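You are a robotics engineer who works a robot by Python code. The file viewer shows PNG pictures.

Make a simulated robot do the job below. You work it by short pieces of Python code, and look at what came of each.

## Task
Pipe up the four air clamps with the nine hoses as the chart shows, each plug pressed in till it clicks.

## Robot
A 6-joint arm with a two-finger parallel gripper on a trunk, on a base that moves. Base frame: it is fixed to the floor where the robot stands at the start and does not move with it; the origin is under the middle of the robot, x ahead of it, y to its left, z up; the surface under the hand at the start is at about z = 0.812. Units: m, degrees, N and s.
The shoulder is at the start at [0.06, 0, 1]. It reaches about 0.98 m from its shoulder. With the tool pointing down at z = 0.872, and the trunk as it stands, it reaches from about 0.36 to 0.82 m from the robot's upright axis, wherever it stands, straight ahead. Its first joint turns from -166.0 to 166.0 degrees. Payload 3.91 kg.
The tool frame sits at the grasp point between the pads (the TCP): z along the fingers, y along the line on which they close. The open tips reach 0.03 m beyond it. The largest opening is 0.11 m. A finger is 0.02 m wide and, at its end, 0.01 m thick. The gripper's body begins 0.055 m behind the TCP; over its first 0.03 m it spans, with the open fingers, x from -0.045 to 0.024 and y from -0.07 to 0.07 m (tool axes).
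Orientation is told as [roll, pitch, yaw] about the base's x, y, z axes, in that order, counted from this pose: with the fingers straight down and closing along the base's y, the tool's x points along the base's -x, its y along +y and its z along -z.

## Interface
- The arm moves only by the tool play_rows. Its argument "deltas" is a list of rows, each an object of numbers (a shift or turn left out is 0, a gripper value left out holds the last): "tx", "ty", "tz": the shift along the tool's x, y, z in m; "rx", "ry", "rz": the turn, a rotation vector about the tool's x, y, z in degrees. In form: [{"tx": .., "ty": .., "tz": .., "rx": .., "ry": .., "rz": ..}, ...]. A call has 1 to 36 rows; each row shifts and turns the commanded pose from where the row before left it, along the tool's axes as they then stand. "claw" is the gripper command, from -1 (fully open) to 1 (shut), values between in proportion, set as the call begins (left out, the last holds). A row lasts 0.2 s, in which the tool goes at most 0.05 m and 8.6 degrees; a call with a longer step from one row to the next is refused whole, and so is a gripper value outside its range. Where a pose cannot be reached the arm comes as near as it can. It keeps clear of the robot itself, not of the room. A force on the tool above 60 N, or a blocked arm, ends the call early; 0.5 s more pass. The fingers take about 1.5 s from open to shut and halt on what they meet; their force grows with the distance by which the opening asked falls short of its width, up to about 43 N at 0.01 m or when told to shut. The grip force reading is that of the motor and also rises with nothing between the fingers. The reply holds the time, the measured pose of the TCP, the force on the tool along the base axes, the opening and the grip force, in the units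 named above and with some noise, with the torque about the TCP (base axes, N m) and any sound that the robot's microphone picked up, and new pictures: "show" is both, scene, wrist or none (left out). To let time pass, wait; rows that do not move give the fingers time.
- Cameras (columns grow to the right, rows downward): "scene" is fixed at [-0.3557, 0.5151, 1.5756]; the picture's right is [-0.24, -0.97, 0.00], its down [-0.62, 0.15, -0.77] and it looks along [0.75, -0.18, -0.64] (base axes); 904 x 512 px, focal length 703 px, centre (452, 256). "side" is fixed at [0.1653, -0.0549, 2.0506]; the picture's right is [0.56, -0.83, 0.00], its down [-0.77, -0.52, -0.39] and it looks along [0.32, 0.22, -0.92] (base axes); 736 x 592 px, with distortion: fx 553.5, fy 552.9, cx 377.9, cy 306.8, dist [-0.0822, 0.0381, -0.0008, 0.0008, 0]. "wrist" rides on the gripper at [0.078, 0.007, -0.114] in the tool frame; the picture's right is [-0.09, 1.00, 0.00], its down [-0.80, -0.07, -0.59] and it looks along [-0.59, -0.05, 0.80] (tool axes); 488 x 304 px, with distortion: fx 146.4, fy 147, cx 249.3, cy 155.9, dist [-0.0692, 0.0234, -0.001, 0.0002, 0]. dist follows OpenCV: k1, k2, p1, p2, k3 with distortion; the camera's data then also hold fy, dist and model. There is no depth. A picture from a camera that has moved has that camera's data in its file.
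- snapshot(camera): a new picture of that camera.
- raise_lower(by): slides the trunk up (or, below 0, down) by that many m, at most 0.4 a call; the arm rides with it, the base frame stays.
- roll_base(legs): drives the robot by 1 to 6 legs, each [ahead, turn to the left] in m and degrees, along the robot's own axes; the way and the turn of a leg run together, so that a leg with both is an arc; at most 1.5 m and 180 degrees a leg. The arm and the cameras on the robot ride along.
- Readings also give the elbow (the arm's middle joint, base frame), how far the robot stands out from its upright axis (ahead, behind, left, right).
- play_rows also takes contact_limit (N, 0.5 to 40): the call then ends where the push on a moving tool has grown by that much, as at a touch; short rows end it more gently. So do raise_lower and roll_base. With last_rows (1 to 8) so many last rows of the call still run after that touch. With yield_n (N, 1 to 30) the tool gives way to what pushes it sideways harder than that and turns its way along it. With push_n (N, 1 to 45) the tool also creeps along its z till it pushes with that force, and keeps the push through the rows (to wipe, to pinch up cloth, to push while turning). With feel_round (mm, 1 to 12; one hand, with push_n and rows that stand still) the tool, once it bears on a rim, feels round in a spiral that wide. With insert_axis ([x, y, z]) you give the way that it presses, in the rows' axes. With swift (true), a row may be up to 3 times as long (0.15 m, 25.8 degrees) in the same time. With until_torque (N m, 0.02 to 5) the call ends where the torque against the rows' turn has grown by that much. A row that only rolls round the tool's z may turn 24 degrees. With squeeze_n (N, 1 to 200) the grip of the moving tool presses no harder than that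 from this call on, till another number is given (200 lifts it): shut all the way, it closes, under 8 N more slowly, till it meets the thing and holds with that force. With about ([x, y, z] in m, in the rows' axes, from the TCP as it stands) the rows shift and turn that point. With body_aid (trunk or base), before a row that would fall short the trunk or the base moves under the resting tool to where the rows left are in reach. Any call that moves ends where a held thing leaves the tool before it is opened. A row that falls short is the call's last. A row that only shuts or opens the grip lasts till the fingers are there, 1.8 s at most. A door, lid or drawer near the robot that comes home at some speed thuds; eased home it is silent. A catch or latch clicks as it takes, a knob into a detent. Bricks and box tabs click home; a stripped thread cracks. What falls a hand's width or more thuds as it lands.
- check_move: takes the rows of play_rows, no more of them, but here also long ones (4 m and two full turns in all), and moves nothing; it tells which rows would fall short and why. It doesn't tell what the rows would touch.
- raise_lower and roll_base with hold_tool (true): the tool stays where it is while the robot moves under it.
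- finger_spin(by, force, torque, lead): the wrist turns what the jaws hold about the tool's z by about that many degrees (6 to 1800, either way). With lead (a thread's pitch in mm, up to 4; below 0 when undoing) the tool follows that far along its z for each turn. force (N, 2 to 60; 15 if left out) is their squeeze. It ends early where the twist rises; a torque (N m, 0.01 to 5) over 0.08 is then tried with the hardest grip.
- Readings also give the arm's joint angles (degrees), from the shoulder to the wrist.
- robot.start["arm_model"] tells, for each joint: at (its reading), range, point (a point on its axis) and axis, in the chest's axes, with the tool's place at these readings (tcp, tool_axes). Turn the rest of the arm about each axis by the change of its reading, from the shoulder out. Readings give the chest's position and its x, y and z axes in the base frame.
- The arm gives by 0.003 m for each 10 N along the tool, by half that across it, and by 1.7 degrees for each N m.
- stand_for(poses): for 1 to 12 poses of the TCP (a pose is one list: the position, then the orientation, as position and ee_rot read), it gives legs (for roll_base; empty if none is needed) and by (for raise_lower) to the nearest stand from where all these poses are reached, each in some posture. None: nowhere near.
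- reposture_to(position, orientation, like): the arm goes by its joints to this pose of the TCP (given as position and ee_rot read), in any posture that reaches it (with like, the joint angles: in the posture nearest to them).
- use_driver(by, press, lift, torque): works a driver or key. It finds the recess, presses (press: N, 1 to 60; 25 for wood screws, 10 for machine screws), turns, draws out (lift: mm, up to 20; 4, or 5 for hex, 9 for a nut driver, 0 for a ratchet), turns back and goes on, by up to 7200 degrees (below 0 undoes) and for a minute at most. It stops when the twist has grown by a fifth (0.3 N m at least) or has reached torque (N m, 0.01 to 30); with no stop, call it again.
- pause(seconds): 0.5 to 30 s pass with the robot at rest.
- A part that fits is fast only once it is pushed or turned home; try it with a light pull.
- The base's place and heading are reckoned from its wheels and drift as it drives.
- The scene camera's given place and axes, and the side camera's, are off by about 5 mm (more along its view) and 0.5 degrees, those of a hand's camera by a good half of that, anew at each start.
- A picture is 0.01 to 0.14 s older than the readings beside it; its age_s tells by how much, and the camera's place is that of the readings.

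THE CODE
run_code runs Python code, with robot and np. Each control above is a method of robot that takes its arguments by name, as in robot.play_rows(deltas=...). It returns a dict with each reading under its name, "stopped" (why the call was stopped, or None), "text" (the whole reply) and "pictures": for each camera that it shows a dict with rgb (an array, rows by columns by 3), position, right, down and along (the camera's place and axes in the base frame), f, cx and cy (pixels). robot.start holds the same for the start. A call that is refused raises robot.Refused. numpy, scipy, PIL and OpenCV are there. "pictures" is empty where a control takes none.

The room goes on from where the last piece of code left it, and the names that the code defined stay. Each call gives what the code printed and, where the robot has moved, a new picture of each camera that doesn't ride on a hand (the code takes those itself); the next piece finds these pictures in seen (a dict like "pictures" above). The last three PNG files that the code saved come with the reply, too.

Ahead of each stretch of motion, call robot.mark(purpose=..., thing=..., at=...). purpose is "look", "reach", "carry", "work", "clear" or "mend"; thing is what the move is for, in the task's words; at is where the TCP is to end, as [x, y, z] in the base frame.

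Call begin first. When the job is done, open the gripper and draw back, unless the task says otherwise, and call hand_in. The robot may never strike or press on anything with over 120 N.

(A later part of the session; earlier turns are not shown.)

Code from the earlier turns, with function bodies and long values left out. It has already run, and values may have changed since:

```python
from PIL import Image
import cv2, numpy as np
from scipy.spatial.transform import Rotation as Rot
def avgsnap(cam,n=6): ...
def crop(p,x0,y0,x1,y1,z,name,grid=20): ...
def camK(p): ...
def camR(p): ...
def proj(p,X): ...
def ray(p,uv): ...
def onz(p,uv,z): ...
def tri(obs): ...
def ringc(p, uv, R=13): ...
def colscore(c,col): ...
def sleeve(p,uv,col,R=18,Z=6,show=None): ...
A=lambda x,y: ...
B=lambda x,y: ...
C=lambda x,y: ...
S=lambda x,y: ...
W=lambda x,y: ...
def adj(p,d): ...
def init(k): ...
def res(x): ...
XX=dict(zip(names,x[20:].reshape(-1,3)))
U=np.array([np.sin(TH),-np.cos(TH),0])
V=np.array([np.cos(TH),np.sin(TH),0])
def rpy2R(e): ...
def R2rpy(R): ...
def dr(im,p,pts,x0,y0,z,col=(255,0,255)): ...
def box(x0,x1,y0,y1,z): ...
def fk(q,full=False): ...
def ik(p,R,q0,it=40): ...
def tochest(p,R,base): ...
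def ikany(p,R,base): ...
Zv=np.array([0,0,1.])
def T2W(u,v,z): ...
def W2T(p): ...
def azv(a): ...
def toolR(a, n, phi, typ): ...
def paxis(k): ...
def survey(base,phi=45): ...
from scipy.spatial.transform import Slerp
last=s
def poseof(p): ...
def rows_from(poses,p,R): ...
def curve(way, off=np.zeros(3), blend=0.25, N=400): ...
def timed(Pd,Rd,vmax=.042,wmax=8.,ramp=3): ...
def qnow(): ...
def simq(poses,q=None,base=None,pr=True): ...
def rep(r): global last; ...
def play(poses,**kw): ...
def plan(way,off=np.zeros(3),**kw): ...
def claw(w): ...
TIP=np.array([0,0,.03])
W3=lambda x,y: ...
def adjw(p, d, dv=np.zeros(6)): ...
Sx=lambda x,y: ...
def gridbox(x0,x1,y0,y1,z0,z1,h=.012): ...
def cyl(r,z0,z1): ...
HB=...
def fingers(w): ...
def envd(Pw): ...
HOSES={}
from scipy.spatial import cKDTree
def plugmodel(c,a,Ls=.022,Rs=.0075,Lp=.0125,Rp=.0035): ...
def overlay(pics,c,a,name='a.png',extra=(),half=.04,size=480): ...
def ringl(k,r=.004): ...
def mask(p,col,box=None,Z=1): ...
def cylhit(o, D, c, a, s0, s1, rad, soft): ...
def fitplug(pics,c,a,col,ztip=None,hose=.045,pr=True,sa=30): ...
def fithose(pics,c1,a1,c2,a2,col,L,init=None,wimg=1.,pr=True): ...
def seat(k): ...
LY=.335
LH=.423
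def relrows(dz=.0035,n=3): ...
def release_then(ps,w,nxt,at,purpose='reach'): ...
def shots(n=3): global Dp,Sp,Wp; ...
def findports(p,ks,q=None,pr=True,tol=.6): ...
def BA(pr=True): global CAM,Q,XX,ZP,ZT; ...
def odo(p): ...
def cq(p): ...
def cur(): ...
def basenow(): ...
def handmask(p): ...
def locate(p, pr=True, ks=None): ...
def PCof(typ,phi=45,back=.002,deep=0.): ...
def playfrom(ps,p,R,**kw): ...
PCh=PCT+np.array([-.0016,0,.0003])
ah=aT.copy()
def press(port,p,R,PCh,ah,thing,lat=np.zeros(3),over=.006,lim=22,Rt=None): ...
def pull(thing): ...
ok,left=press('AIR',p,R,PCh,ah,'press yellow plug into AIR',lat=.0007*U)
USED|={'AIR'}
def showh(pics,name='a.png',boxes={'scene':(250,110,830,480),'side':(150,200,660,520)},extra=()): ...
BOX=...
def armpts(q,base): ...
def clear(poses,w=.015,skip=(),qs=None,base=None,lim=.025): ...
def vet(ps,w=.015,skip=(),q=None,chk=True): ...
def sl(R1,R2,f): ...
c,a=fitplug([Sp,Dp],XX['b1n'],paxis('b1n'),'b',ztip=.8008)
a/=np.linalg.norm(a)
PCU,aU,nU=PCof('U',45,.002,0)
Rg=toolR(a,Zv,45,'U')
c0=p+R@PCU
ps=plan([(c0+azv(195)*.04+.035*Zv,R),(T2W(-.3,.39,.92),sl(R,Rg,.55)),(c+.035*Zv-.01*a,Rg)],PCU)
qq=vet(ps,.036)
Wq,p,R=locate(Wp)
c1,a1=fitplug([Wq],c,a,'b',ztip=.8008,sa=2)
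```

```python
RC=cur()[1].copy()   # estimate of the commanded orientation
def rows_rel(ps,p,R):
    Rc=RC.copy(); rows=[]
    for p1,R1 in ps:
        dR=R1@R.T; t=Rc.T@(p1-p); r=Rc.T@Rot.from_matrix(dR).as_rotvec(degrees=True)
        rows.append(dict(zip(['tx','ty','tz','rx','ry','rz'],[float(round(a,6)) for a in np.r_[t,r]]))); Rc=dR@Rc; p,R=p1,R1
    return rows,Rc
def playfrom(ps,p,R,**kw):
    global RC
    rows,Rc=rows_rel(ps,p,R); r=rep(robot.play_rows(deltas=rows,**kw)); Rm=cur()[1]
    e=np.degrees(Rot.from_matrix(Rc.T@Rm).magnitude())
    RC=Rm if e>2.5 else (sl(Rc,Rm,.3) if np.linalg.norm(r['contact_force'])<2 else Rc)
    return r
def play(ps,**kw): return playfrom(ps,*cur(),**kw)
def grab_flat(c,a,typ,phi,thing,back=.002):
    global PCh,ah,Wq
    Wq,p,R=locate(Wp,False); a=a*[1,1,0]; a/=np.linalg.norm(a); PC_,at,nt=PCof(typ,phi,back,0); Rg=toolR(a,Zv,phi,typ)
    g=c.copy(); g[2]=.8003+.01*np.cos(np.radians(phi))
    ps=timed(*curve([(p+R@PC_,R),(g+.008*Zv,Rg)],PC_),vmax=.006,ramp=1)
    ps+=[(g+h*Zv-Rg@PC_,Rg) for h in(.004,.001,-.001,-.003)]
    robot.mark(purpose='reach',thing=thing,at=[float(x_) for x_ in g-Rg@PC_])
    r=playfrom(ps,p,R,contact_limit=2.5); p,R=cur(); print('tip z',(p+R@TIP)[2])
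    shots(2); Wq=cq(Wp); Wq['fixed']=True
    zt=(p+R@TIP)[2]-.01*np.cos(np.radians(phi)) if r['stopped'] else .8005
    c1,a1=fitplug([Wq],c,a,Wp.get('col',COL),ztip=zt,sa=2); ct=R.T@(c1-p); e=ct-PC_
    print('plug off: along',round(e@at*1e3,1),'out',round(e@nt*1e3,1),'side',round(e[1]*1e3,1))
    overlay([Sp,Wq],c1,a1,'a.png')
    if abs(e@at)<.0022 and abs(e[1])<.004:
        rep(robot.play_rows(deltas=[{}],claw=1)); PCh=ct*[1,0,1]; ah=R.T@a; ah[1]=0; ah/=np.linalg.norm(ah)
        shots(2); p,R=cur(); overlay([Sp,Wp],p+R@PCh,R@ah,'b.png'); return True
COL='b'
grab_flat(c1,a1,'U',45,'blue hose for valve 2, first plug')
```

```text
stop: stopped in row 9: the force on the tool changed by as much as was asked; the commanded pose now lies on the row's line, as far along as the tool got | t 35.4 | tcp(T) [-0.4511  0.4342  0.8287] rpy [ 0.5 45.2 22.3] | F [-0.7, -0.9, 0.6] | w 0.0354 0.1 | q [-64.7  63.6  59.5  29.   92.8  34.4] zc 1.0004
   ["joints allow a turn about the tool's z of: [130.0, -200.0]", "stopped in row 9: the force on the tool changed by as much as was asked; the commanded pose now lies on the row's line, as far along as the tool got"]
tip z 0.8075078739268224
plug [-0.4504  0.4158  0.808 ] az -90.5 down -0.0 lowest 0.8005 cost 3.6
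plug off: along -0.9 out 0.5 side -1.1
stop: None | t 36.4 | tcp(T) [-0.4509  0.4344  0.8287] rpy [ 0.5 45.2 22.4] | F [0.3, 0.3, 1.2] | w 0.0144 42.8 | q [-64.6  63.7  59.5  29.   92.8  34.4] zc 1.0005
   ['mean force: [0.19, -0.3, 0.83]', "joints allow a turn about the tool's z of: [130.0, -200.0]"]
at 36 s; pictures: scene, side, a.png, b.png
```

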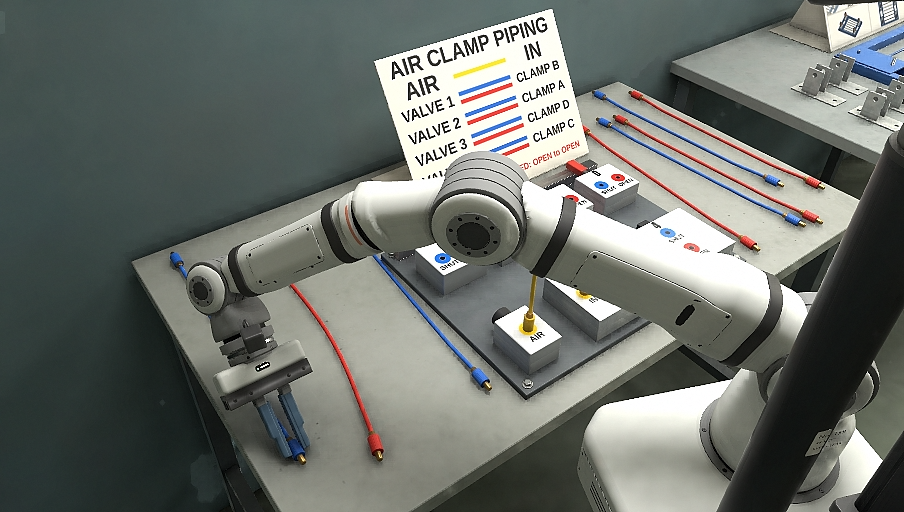

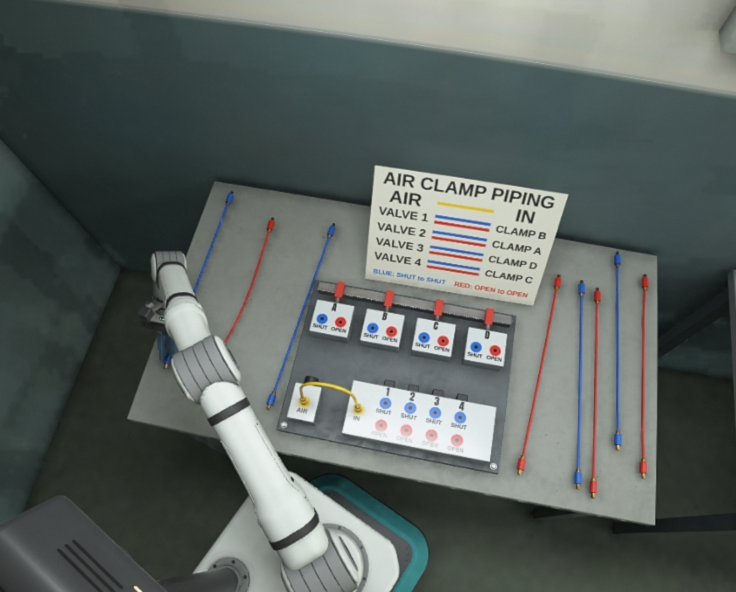

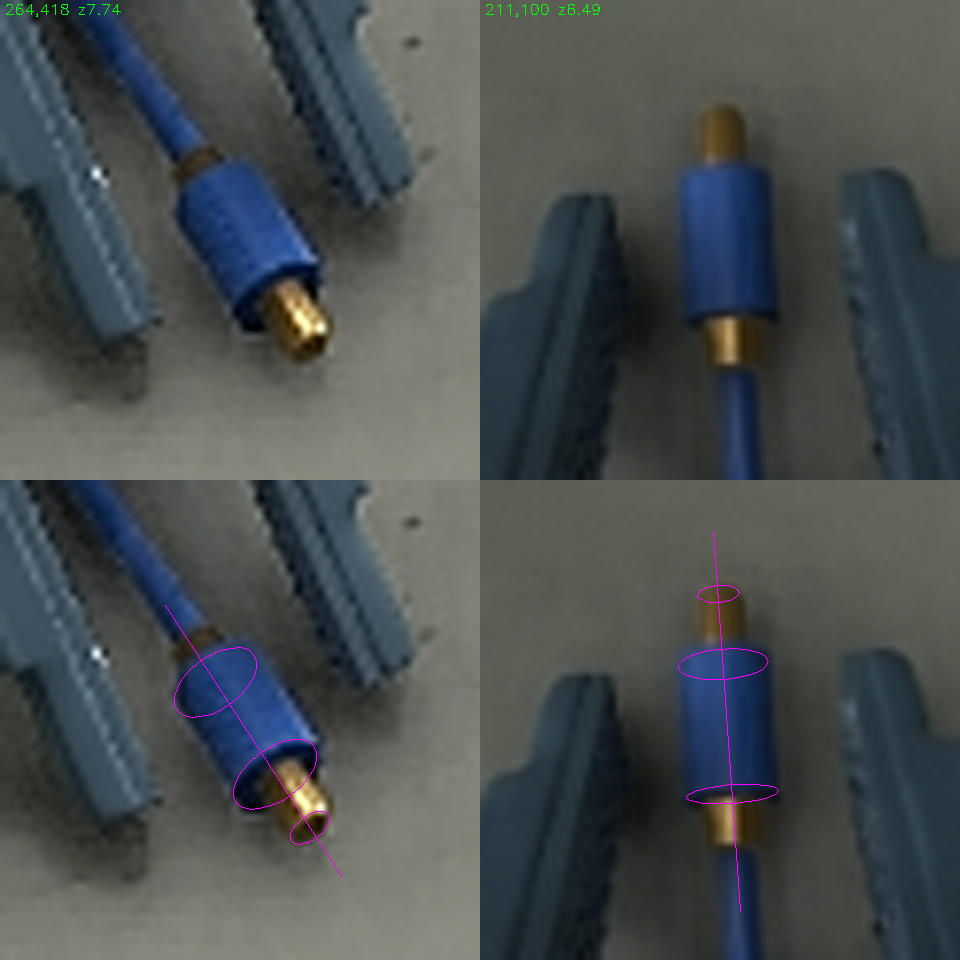

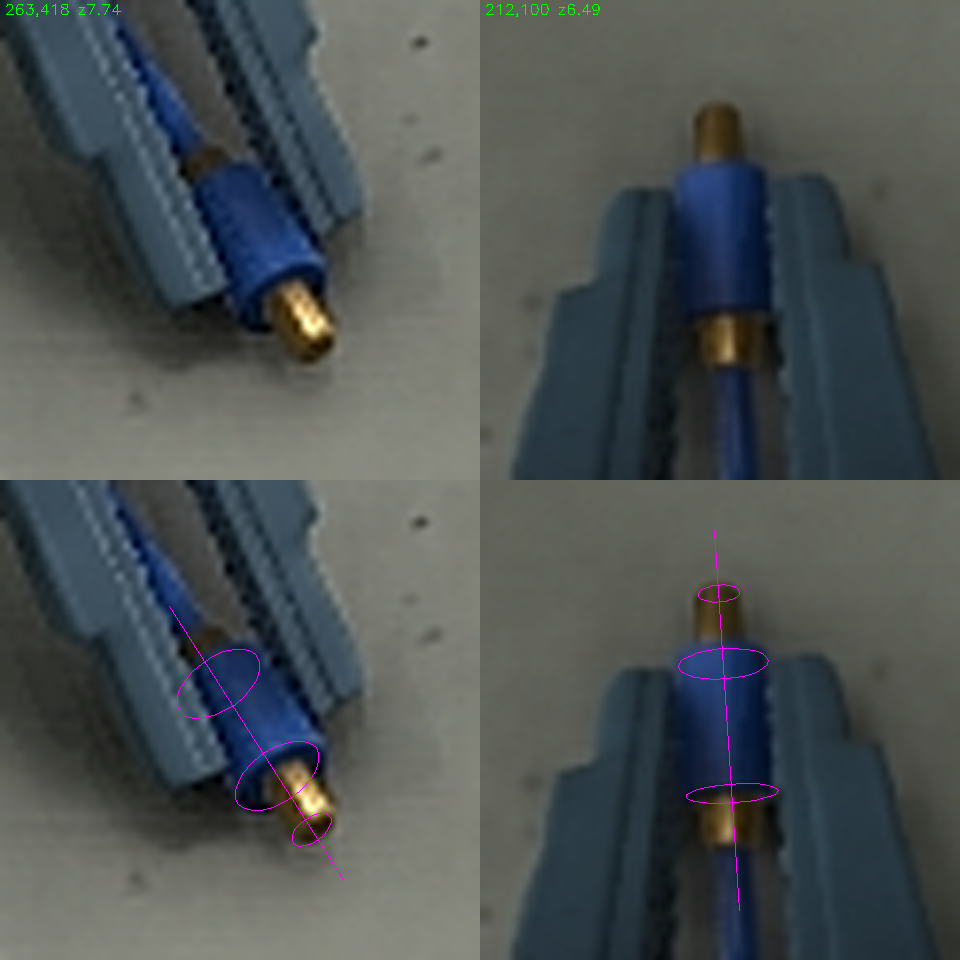

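```python
def insR(az,ah,PCh=None):
    # tool orientation that puts the held plug's axis straight down, the hand leaning toward az
    phi=np.degrees(np.arccos(ah[2])); return toolR(-Zv,azv(az),phi,'U' if ah[0]>0 else 'T')
p,R=cur(); c0=p+R@PCh; Ri=insR(0,ah)
ps=plan([(c0+.06*Zv+.02*U,sl(R,Ri,.08)),(T2W(-.2,.47,.93),sl(R,Ri,.45)),(T2W(.02,.475,.93),sl(R,Ri,.8)),(seat('2s')+.06*Zv+.01*V-.01*U,sl(R,Ri,.98)),(seat('2s')+.024*Zv,Ri)],PCh,vmax=.036)
vet(ps)
robot.mark(purpose='carry',thing='blue hose to valve 2 SHUT',at=[float(x_) for x_ in seat('2s')-Ri@PCh])
play(ps)
def look(port):
    global Wq
    shots(); Wq,p,R=locate(Wp)
    overlay([Sp,Dp,Wq],p+R@PCh,R@ah,extra=[ringl(port),ringl(port,.013)]); crop(Wp,0,0,488,304,3,'b.png')
    print('plug-seat',W2T(p+R@PCh-seat(port)),'axis',W2T(R@ah)); return p,R
p,R=look('2s')
```

```text
n 22 q end [  15.   26.  121.   36.   69. -153.] min [ -65.   17.   61.   18.   56. -153.] max [ 15.  62. 121.  37.  92.  33.] step [ 6.  6.  7.  3.  4. 13.] margin 19 err 0.0
clear {'fing': (0.0071, 'table', 0)} hoses {}
every row is in reach
stop: None | t 41.3 | tcp(T) [0.1527 0.4004 0.9073] rpy [  0.1 -45.2 112.6] | F [-0.3, 0.1, -1.0] | w 0.0144 42.7 | q [  15.6   26.   120.9   36.5   69.5 -152.8] zc 1.0005
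   ["joints allow a turn about the tool's z of: [320.0, -20.0]"]
rings ['Bo', 'Cs', 'Co', '2s', '3s', '1o', '2o', '3o'] d(T) mm [0.6 2.  0.4] deg [ 0.    0.   -0.05] res 0.22
plug-seat [ 0.0016 -0.0007  0.0212] axis [-0.0066 -0.0009 -1.    ]
at 42 s; pictures: scene, side, a.png, b.png
```

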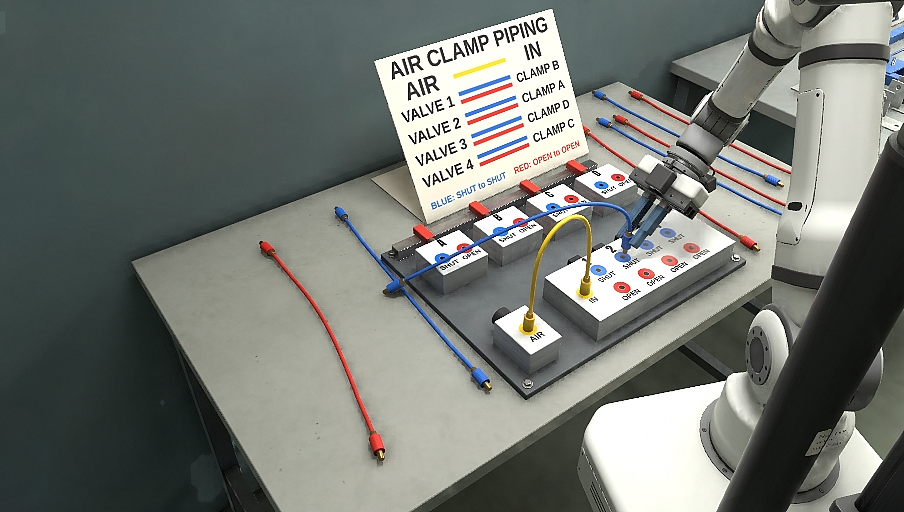

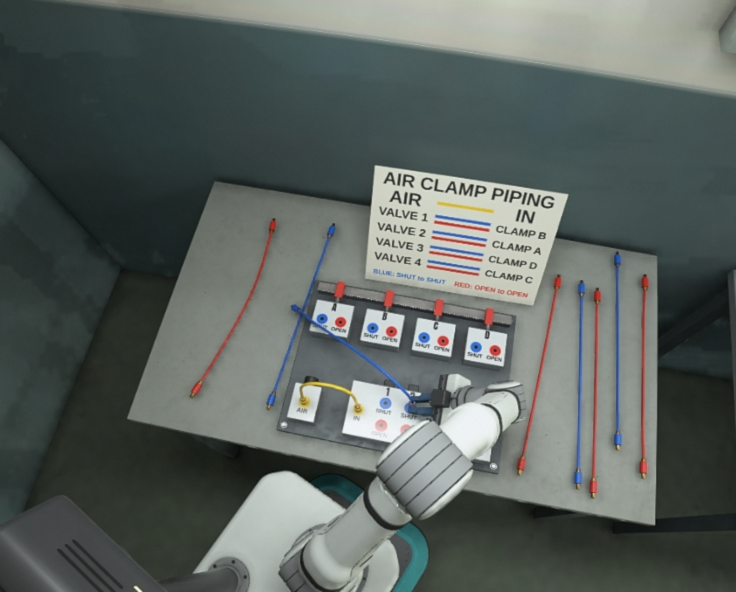

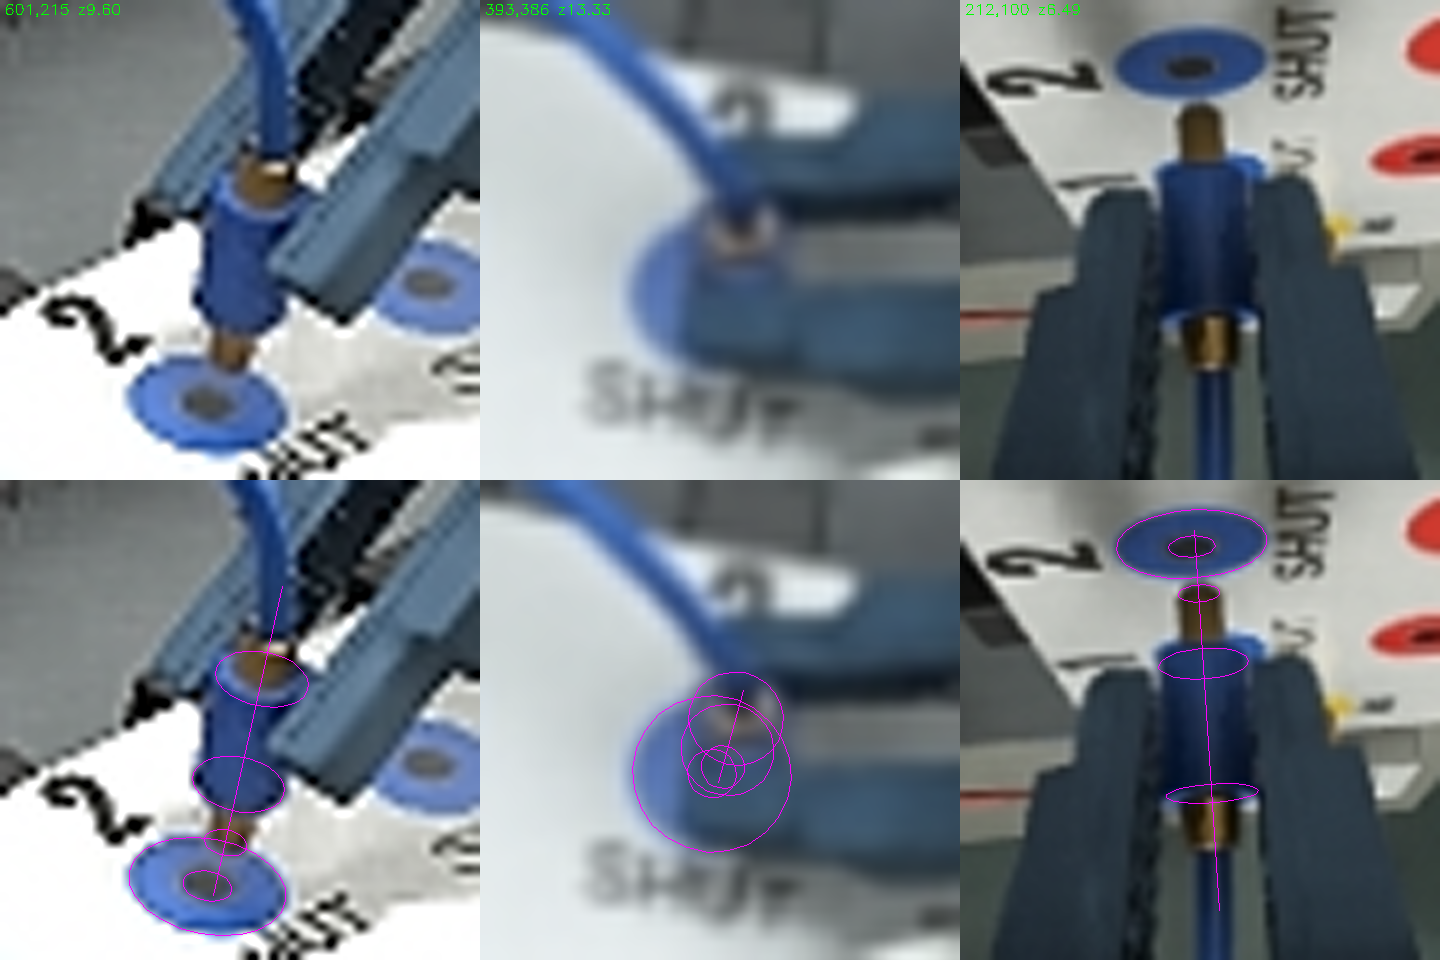

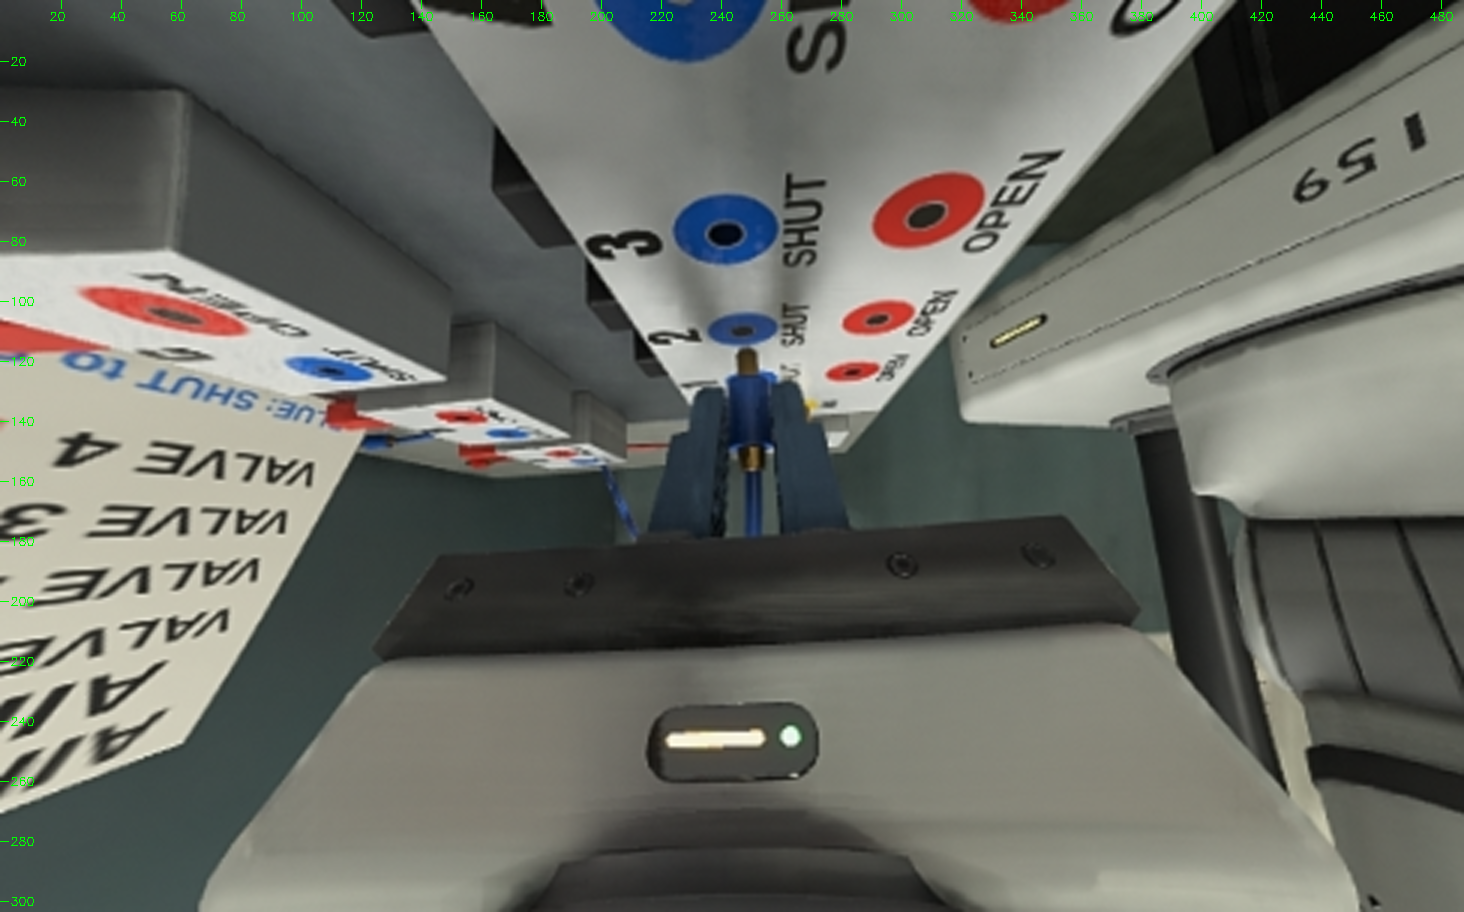

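```python
def seatit(port,p,R,name,lat=np.zeros(3),Rt=None):
    ok,left=press(port,p,R,PCh,ah,f'press {name}',lat=lat,Rt=Rt)
    if ok: pull(name); USED.add(port)
    shots(); Wq,p,R=locate(Wp)
    overlay([Sp,Dp,Wq],seat(port),-Zv,extra=[ringl(port,.013)]); print('SNAP' if ok else 'NO SNAP',W2T(p+R@PCh-seat(port)))
    return ok
seatit('2s',p,R,'blue plug in valve 2 SHUT',lat=-.0003*U+.0004*V)
a1=crop(Sp,370,260,430,310,12,None,10); a2=crop(Dp,275,290,323,330,15,None,10); Image.fromarray(np.hstack([a1,a2])).save('b.png')
```

```text
stop: None | t 43.0 | tcp(T) [0.1509 0.4042 0.8878] rpy [  0.2 -45.9 112.7] | F [-3.7, -1.3, 14.4] | w 0.0144 43.0 | q [  15.3   29.   120.9   37.4   67.6 -154.5] zc 1.0002
   ["joints allow a turn about the tool's z of: [320.0, -10.0]", 'heard: snap']
still to go mm 2.0 torque [0.2, 0.21, 0.11]
stop: None | t 44.0 | tcp(T) [0.1511 0.4018 0.8869] rpy [  0.7 -44.9 112.3] | F [-5.1, -1.7, -8.8] | w 0.0144 43.1 | q [  15.    28.5  121.1   36.9   67.1 -153.8] zc 0.9999
   ['mean force: [-5.47, -1.88, -8.31]', "joints allow a turn about the tool's z of: [320.0, -10.0]"]
rose mm -0.9
rings ['Cs', 'Co', '3s', '1o', '2o', '3o'] d(T) mm [-0.2  2.   0.1] deg [ 0.06  0.04 -0.02] res 1.37
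SNAP [-0.0007  0.0005  0.0004]
at 44 s; pictures: scene, side, a.png, b.png
```

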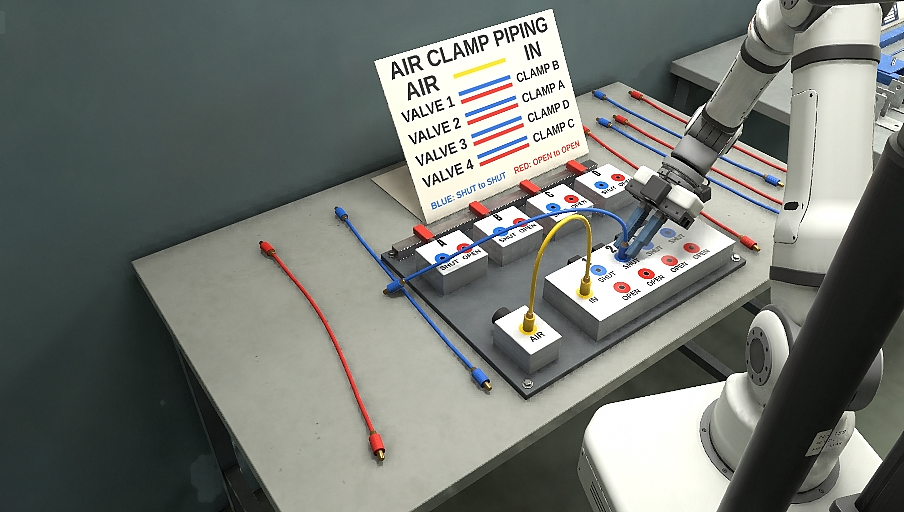

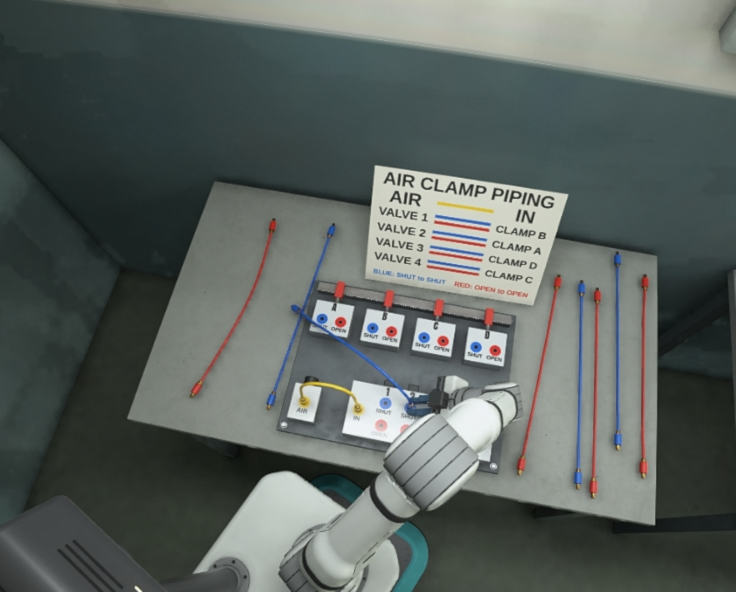

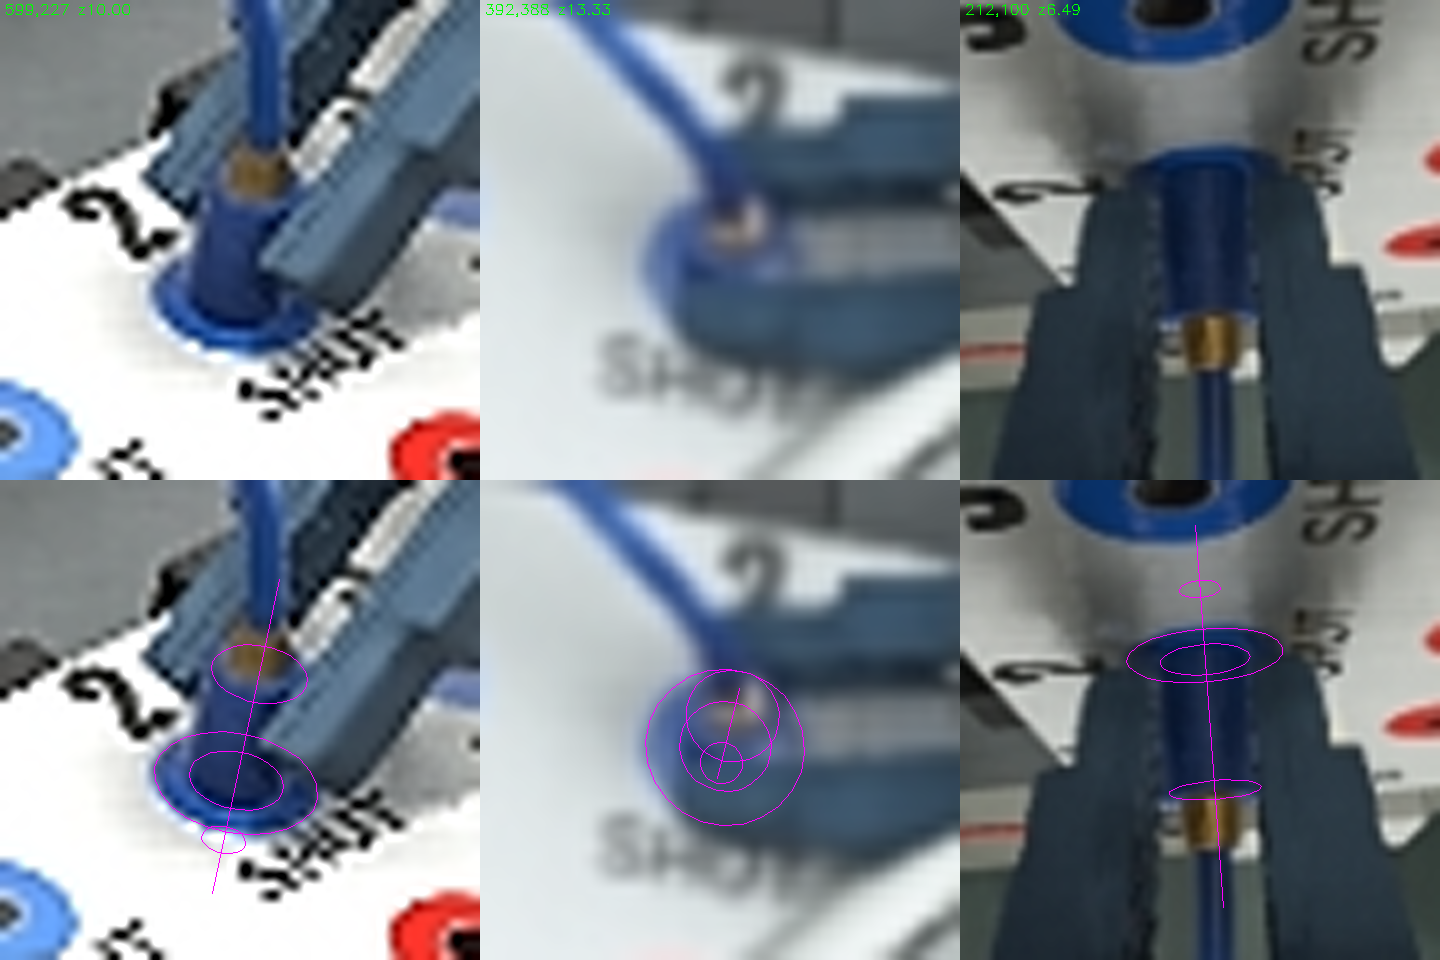

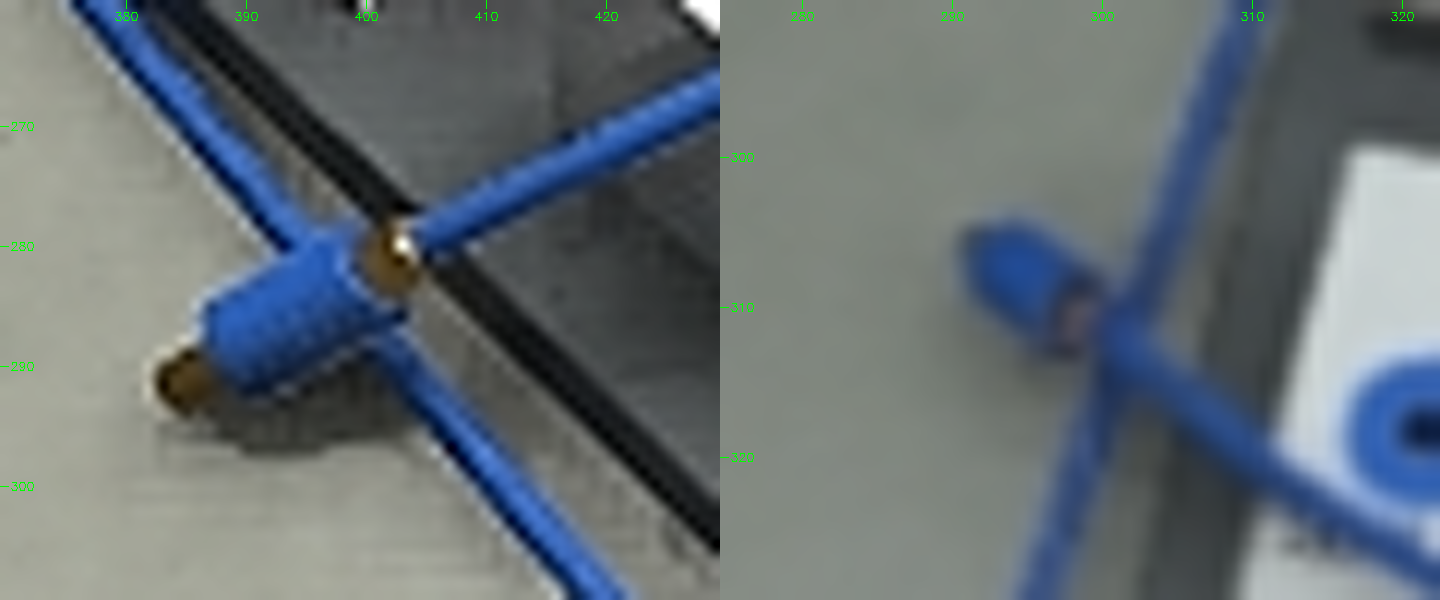

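```python
def freeplug(sb,db,st,col,pics=None):
    b_,e=tri([(cq(Sp),sb),(cq(Dp),db)]); v=ray(cq(Sp),st)[0]; o_=cq(Sp)['position']
    # the pin's tip lies on the scene ray, 0.034 from the sleeve's back
    t0=(b_-o_)@v; d2=.034**2-np.linalg.norm(o_+v*t0-b_)**2; cands=[o_+v*(t0+s_*np.sqrt(max(d2,0))) for s_ in(1,-1)]
    t_=min(cands,key=lambda x_:abs(x_[2]-.803)); a=(t_-b_)/np.linalg.norm(t_-b_); print('first guess',W2T(b_),W2T(t_),e)
    c,a=fitplug(pics or [Sp,Dp],b_+.011*a,a,col); overlay(pics or [Sp,Dp],c,a); return c,a
c,a=freeplug((400.5,282),(297.5,310),(384.5,291),'b')
HOSES['b1']=fithose([Sp,Dp],seat('2s'),-Zv,c,a,'b',LH); showh([Sp,Dp],'b.png')
PCT,aT,nT=PCof('T',45,.0025,.002); Rg=toolR(a,Zv,45,'T'); p,R=cur(); c0=p+R@PCh
ps=plan([(c0+.035*U+.04*Zv,R),(T2W(.09,.46,1.0),sl(R,Rg,.3)),(T2W(-.09,.57,.98),sl(R,Rg,.8)),(c-.04*Rg[:,2],Rg)],PCh); qq=vet(ps,.036)
for az in (150,180):
    Ri=toolR(-Zv,azv(az),45,'T')
    ps2=timed(*curve([(c,Rg),(c+.08*Zv-.005*a,sl(Rg,Ri,.3)),(seat('As')+.05*Zv-.01*U,sl(Rg,Ri,.95)),(seat('As'),Ri)],PCT)); vet(ps2,q=qq[-1],skip=['b1'])
```

```text
first guess [-0.1738  0.5913  0.8251] [-0.1941  0.6081  0.8036] [array([-0.3, -0.2]), array([0.1, 0.2])]
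plug [-0.1806  0.5977  0.8165] az 144.3 down 35.7 lowest 0.801 cost 19.6
apex [0.0504 0.4482 0.9573] len 0.423
n 16 q end [-41.  33. 101.   9.  39. -43.] min [ -41.   11.  101.    9.   39. -153.] max [ 17.  33. 121.  36.  73. -43.] step [ 6.  5.  3.  5.  5. 11.] margin 19 err 0.0
clear {'fing': (0.0086, 'valve', 0)} hoses {('b1', 'fing'): (0.014, 0)}
every row is in reach
n 10 q end [-47.  51.  75. -24.  93. -28.] min [-48.  36.  75. -24.  38. -41.] max [-42.  51.  99.   7.  94. -28.] step [ 2.  3.  6.  5. 12.  4.] margin 21 err 0.0
clear {'fing': (0.0017, 'A', 9)} hoses {}
n 12 q end [-53.  43.  91. -39.  76. -40.] min [-53.  35.  87. -39.  37. -42.] max [-42.  43. 100.   7.  78. -37.] step [2. 2. 4. 6. 8. 3.] margin 37 err 0.0
clear {'fing': (0.0017, 'A', 11)} hoses {}
at 44 s; pictures: scene, side, a.png, b.png
```

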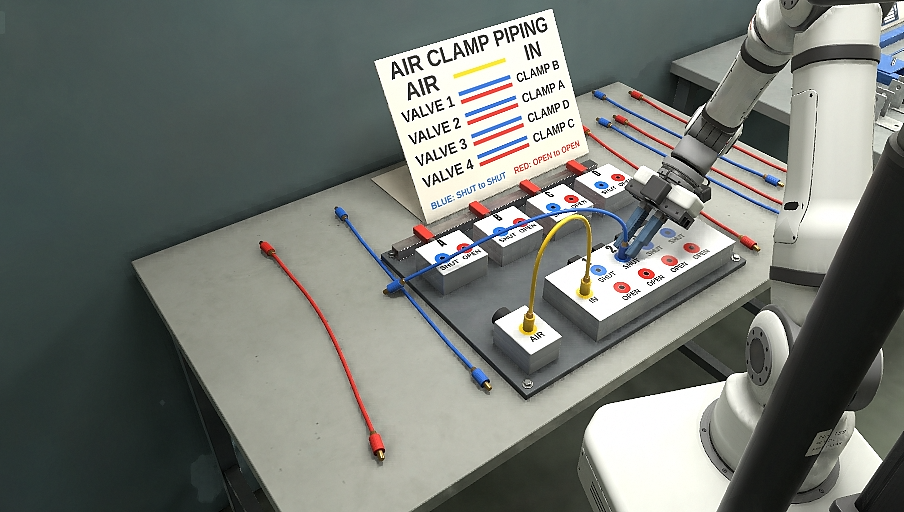

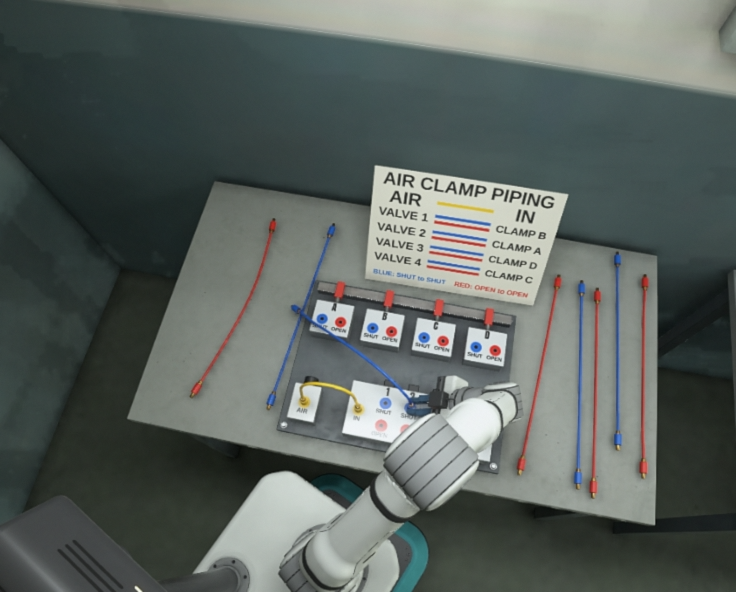

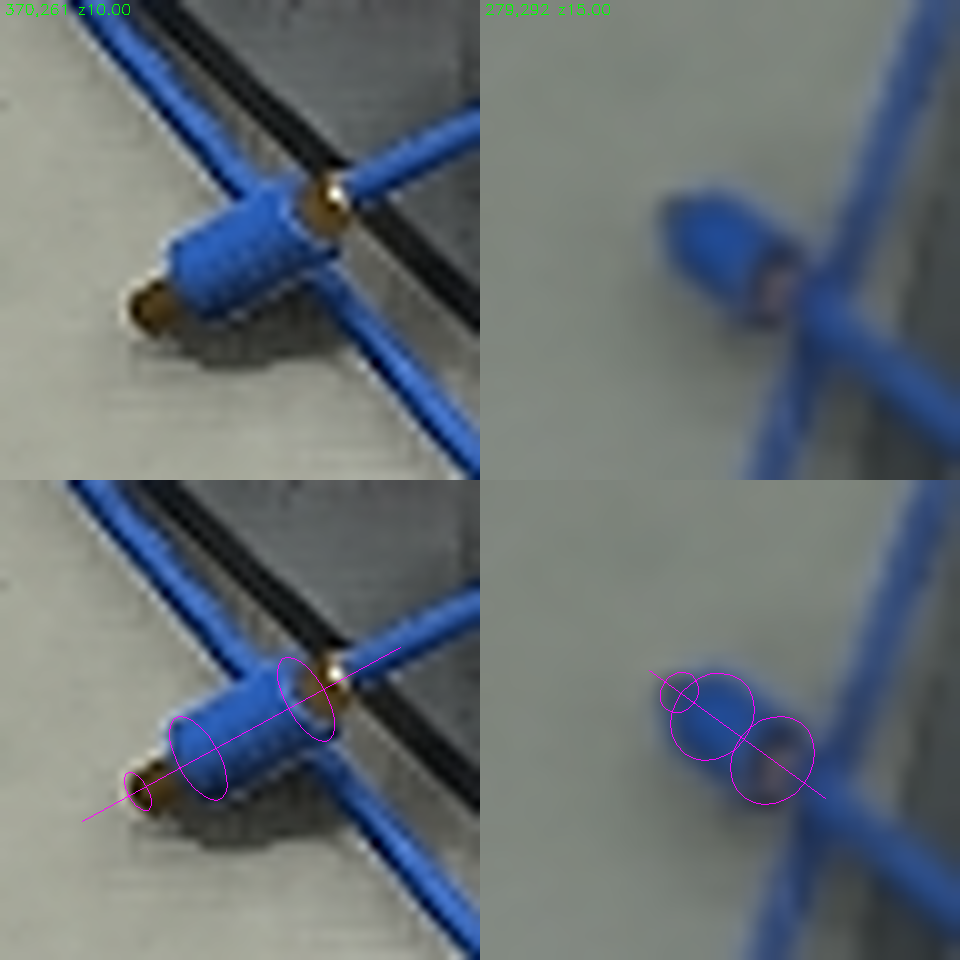

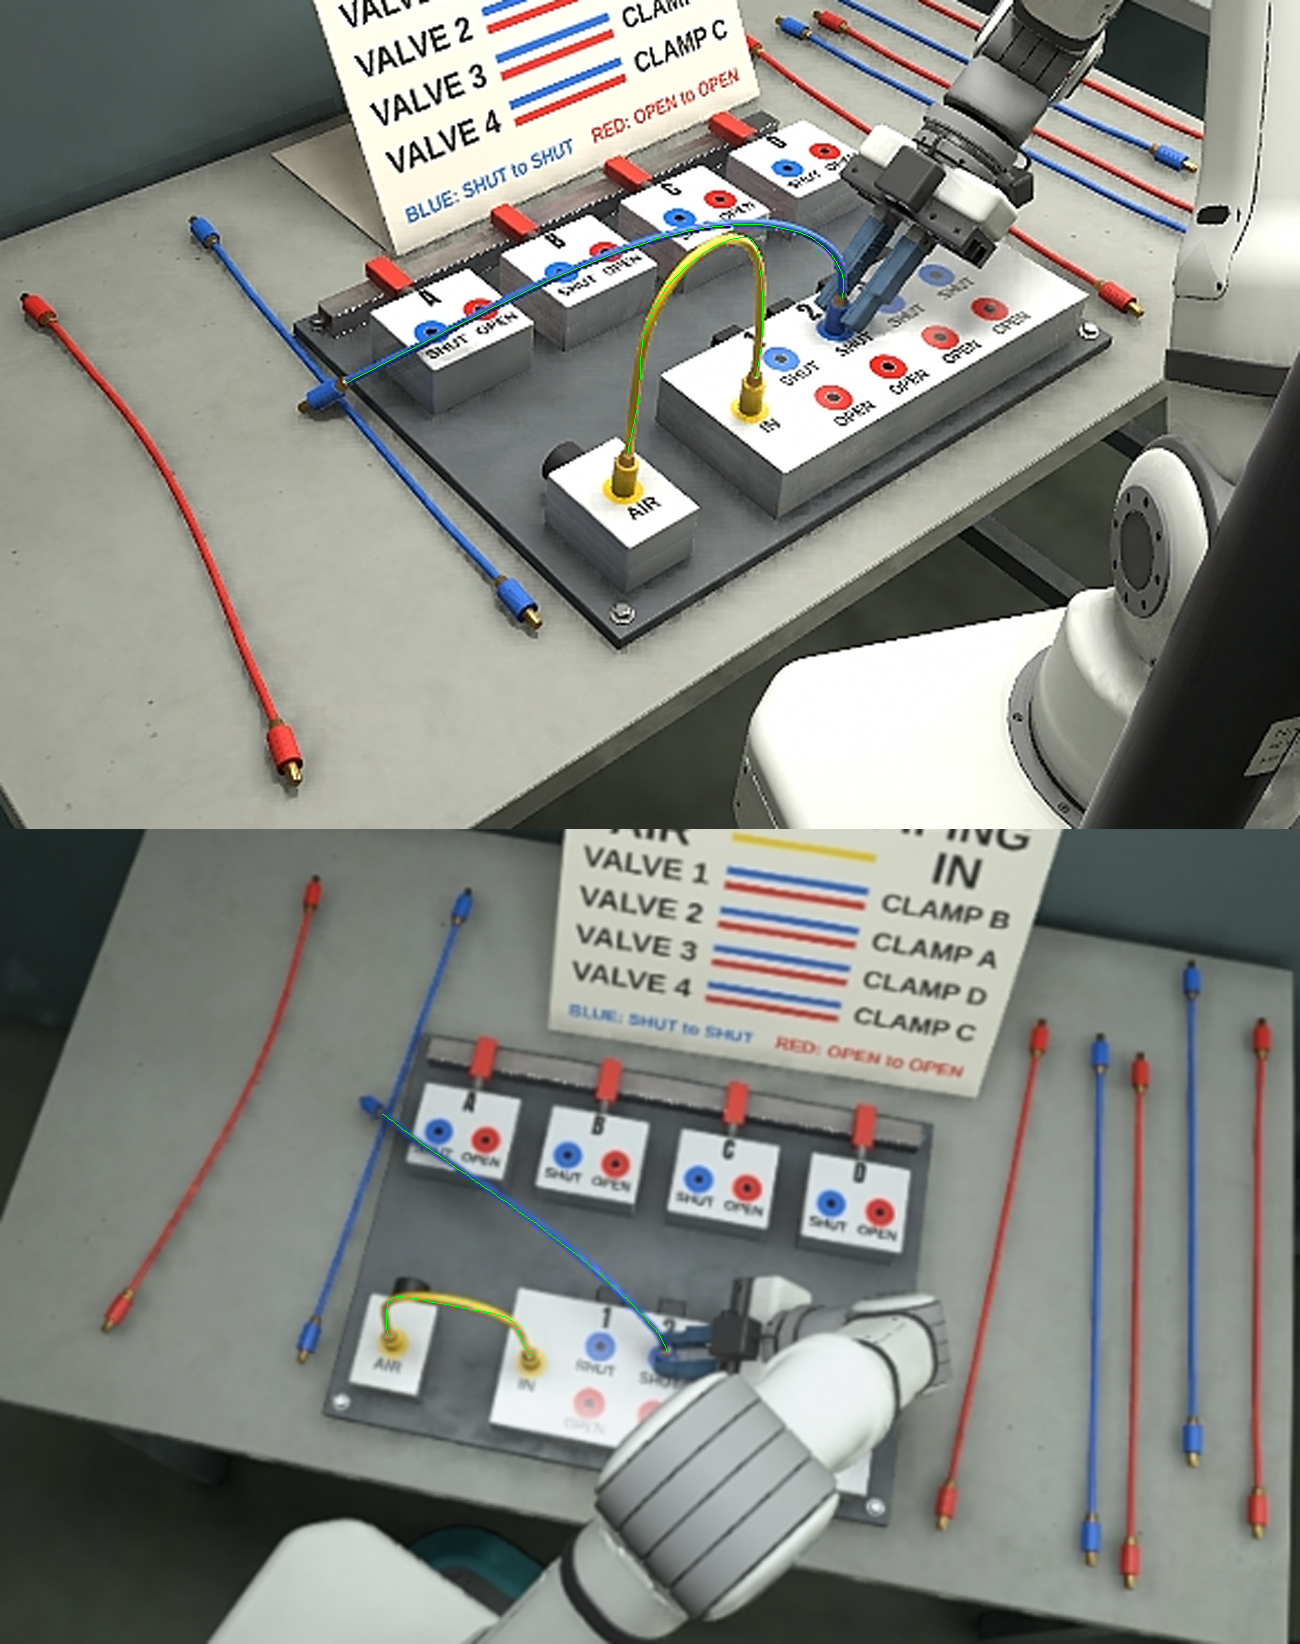

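```python
def release_go(way,off,w,nxt,at,purpose='reach',**kw):
    p,R=cur(); F=np.array(last['contact_force']); t=RC.T@(np.clip(F,-12,12)/[5000,5000,2900])
    robot.mark(purpose='clear',thing='let go of the seated plug',at=[float(x_) for x_ in p])
    robot.play_rows(deltas=[dict(tx=float(t[0]),ty=float(t[1]),tz=float(t[2])),{}],claw=claw(w))
    robot.mark(purpose=purpose,thing=nxt,at=[float(x_) for x_ in at])
    return play(plan(way,off,**kw))
PCT,aT,nT=PCof('T',45,.001,.002)
way=[(c0+.035*U+.04*Zv,R),(T2W(.09,.46,1.0),sl(R,Rg,.3)),(T2W(-.09,.57,.98),sl(R,Rg,.8)),(c-.035*Rg[:,2]+Rg@(PCh-PCT),Rg)]
Sf,Df=Sp,Dp
release_go(way,PCh,.034,'blue hose, second plug',c-Rg@PCT)
shots(); Wq,p,R=locate(Wp)
c1,a1=fitplug([Sf,Df,Wq],c,a,'b'); overlay([Sp,Sf,Wq],c1,a1); crop(Wp,0,0,488,304,3,'b.png')
```

```text
stop: None | t 48.8 | tcp(T) [-0.1712  0.5924  0.8803] rpy [ 0.3 -9.3 77. ] | F [-0.6, 0.2, 0.4] | w 0.0334 0.0 | q [-40.7  33.5 100.4   9.2  39.2 -43.2] zc 1.0001
   ["joints allow a turn about the tool's z of: [210.0, -130.0]"]
rings ['As'] d(T) mm [ 0.5 -1.  -0.3] deg [ 0.    0.   -0.01] res 0.02
plug [-0.1808  0.5974  0.817 ] az 143.8 down 35.2 lowest 0.8016 cost 34.9
at 49 s; pictures: scene, side, a.png, b.png
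```

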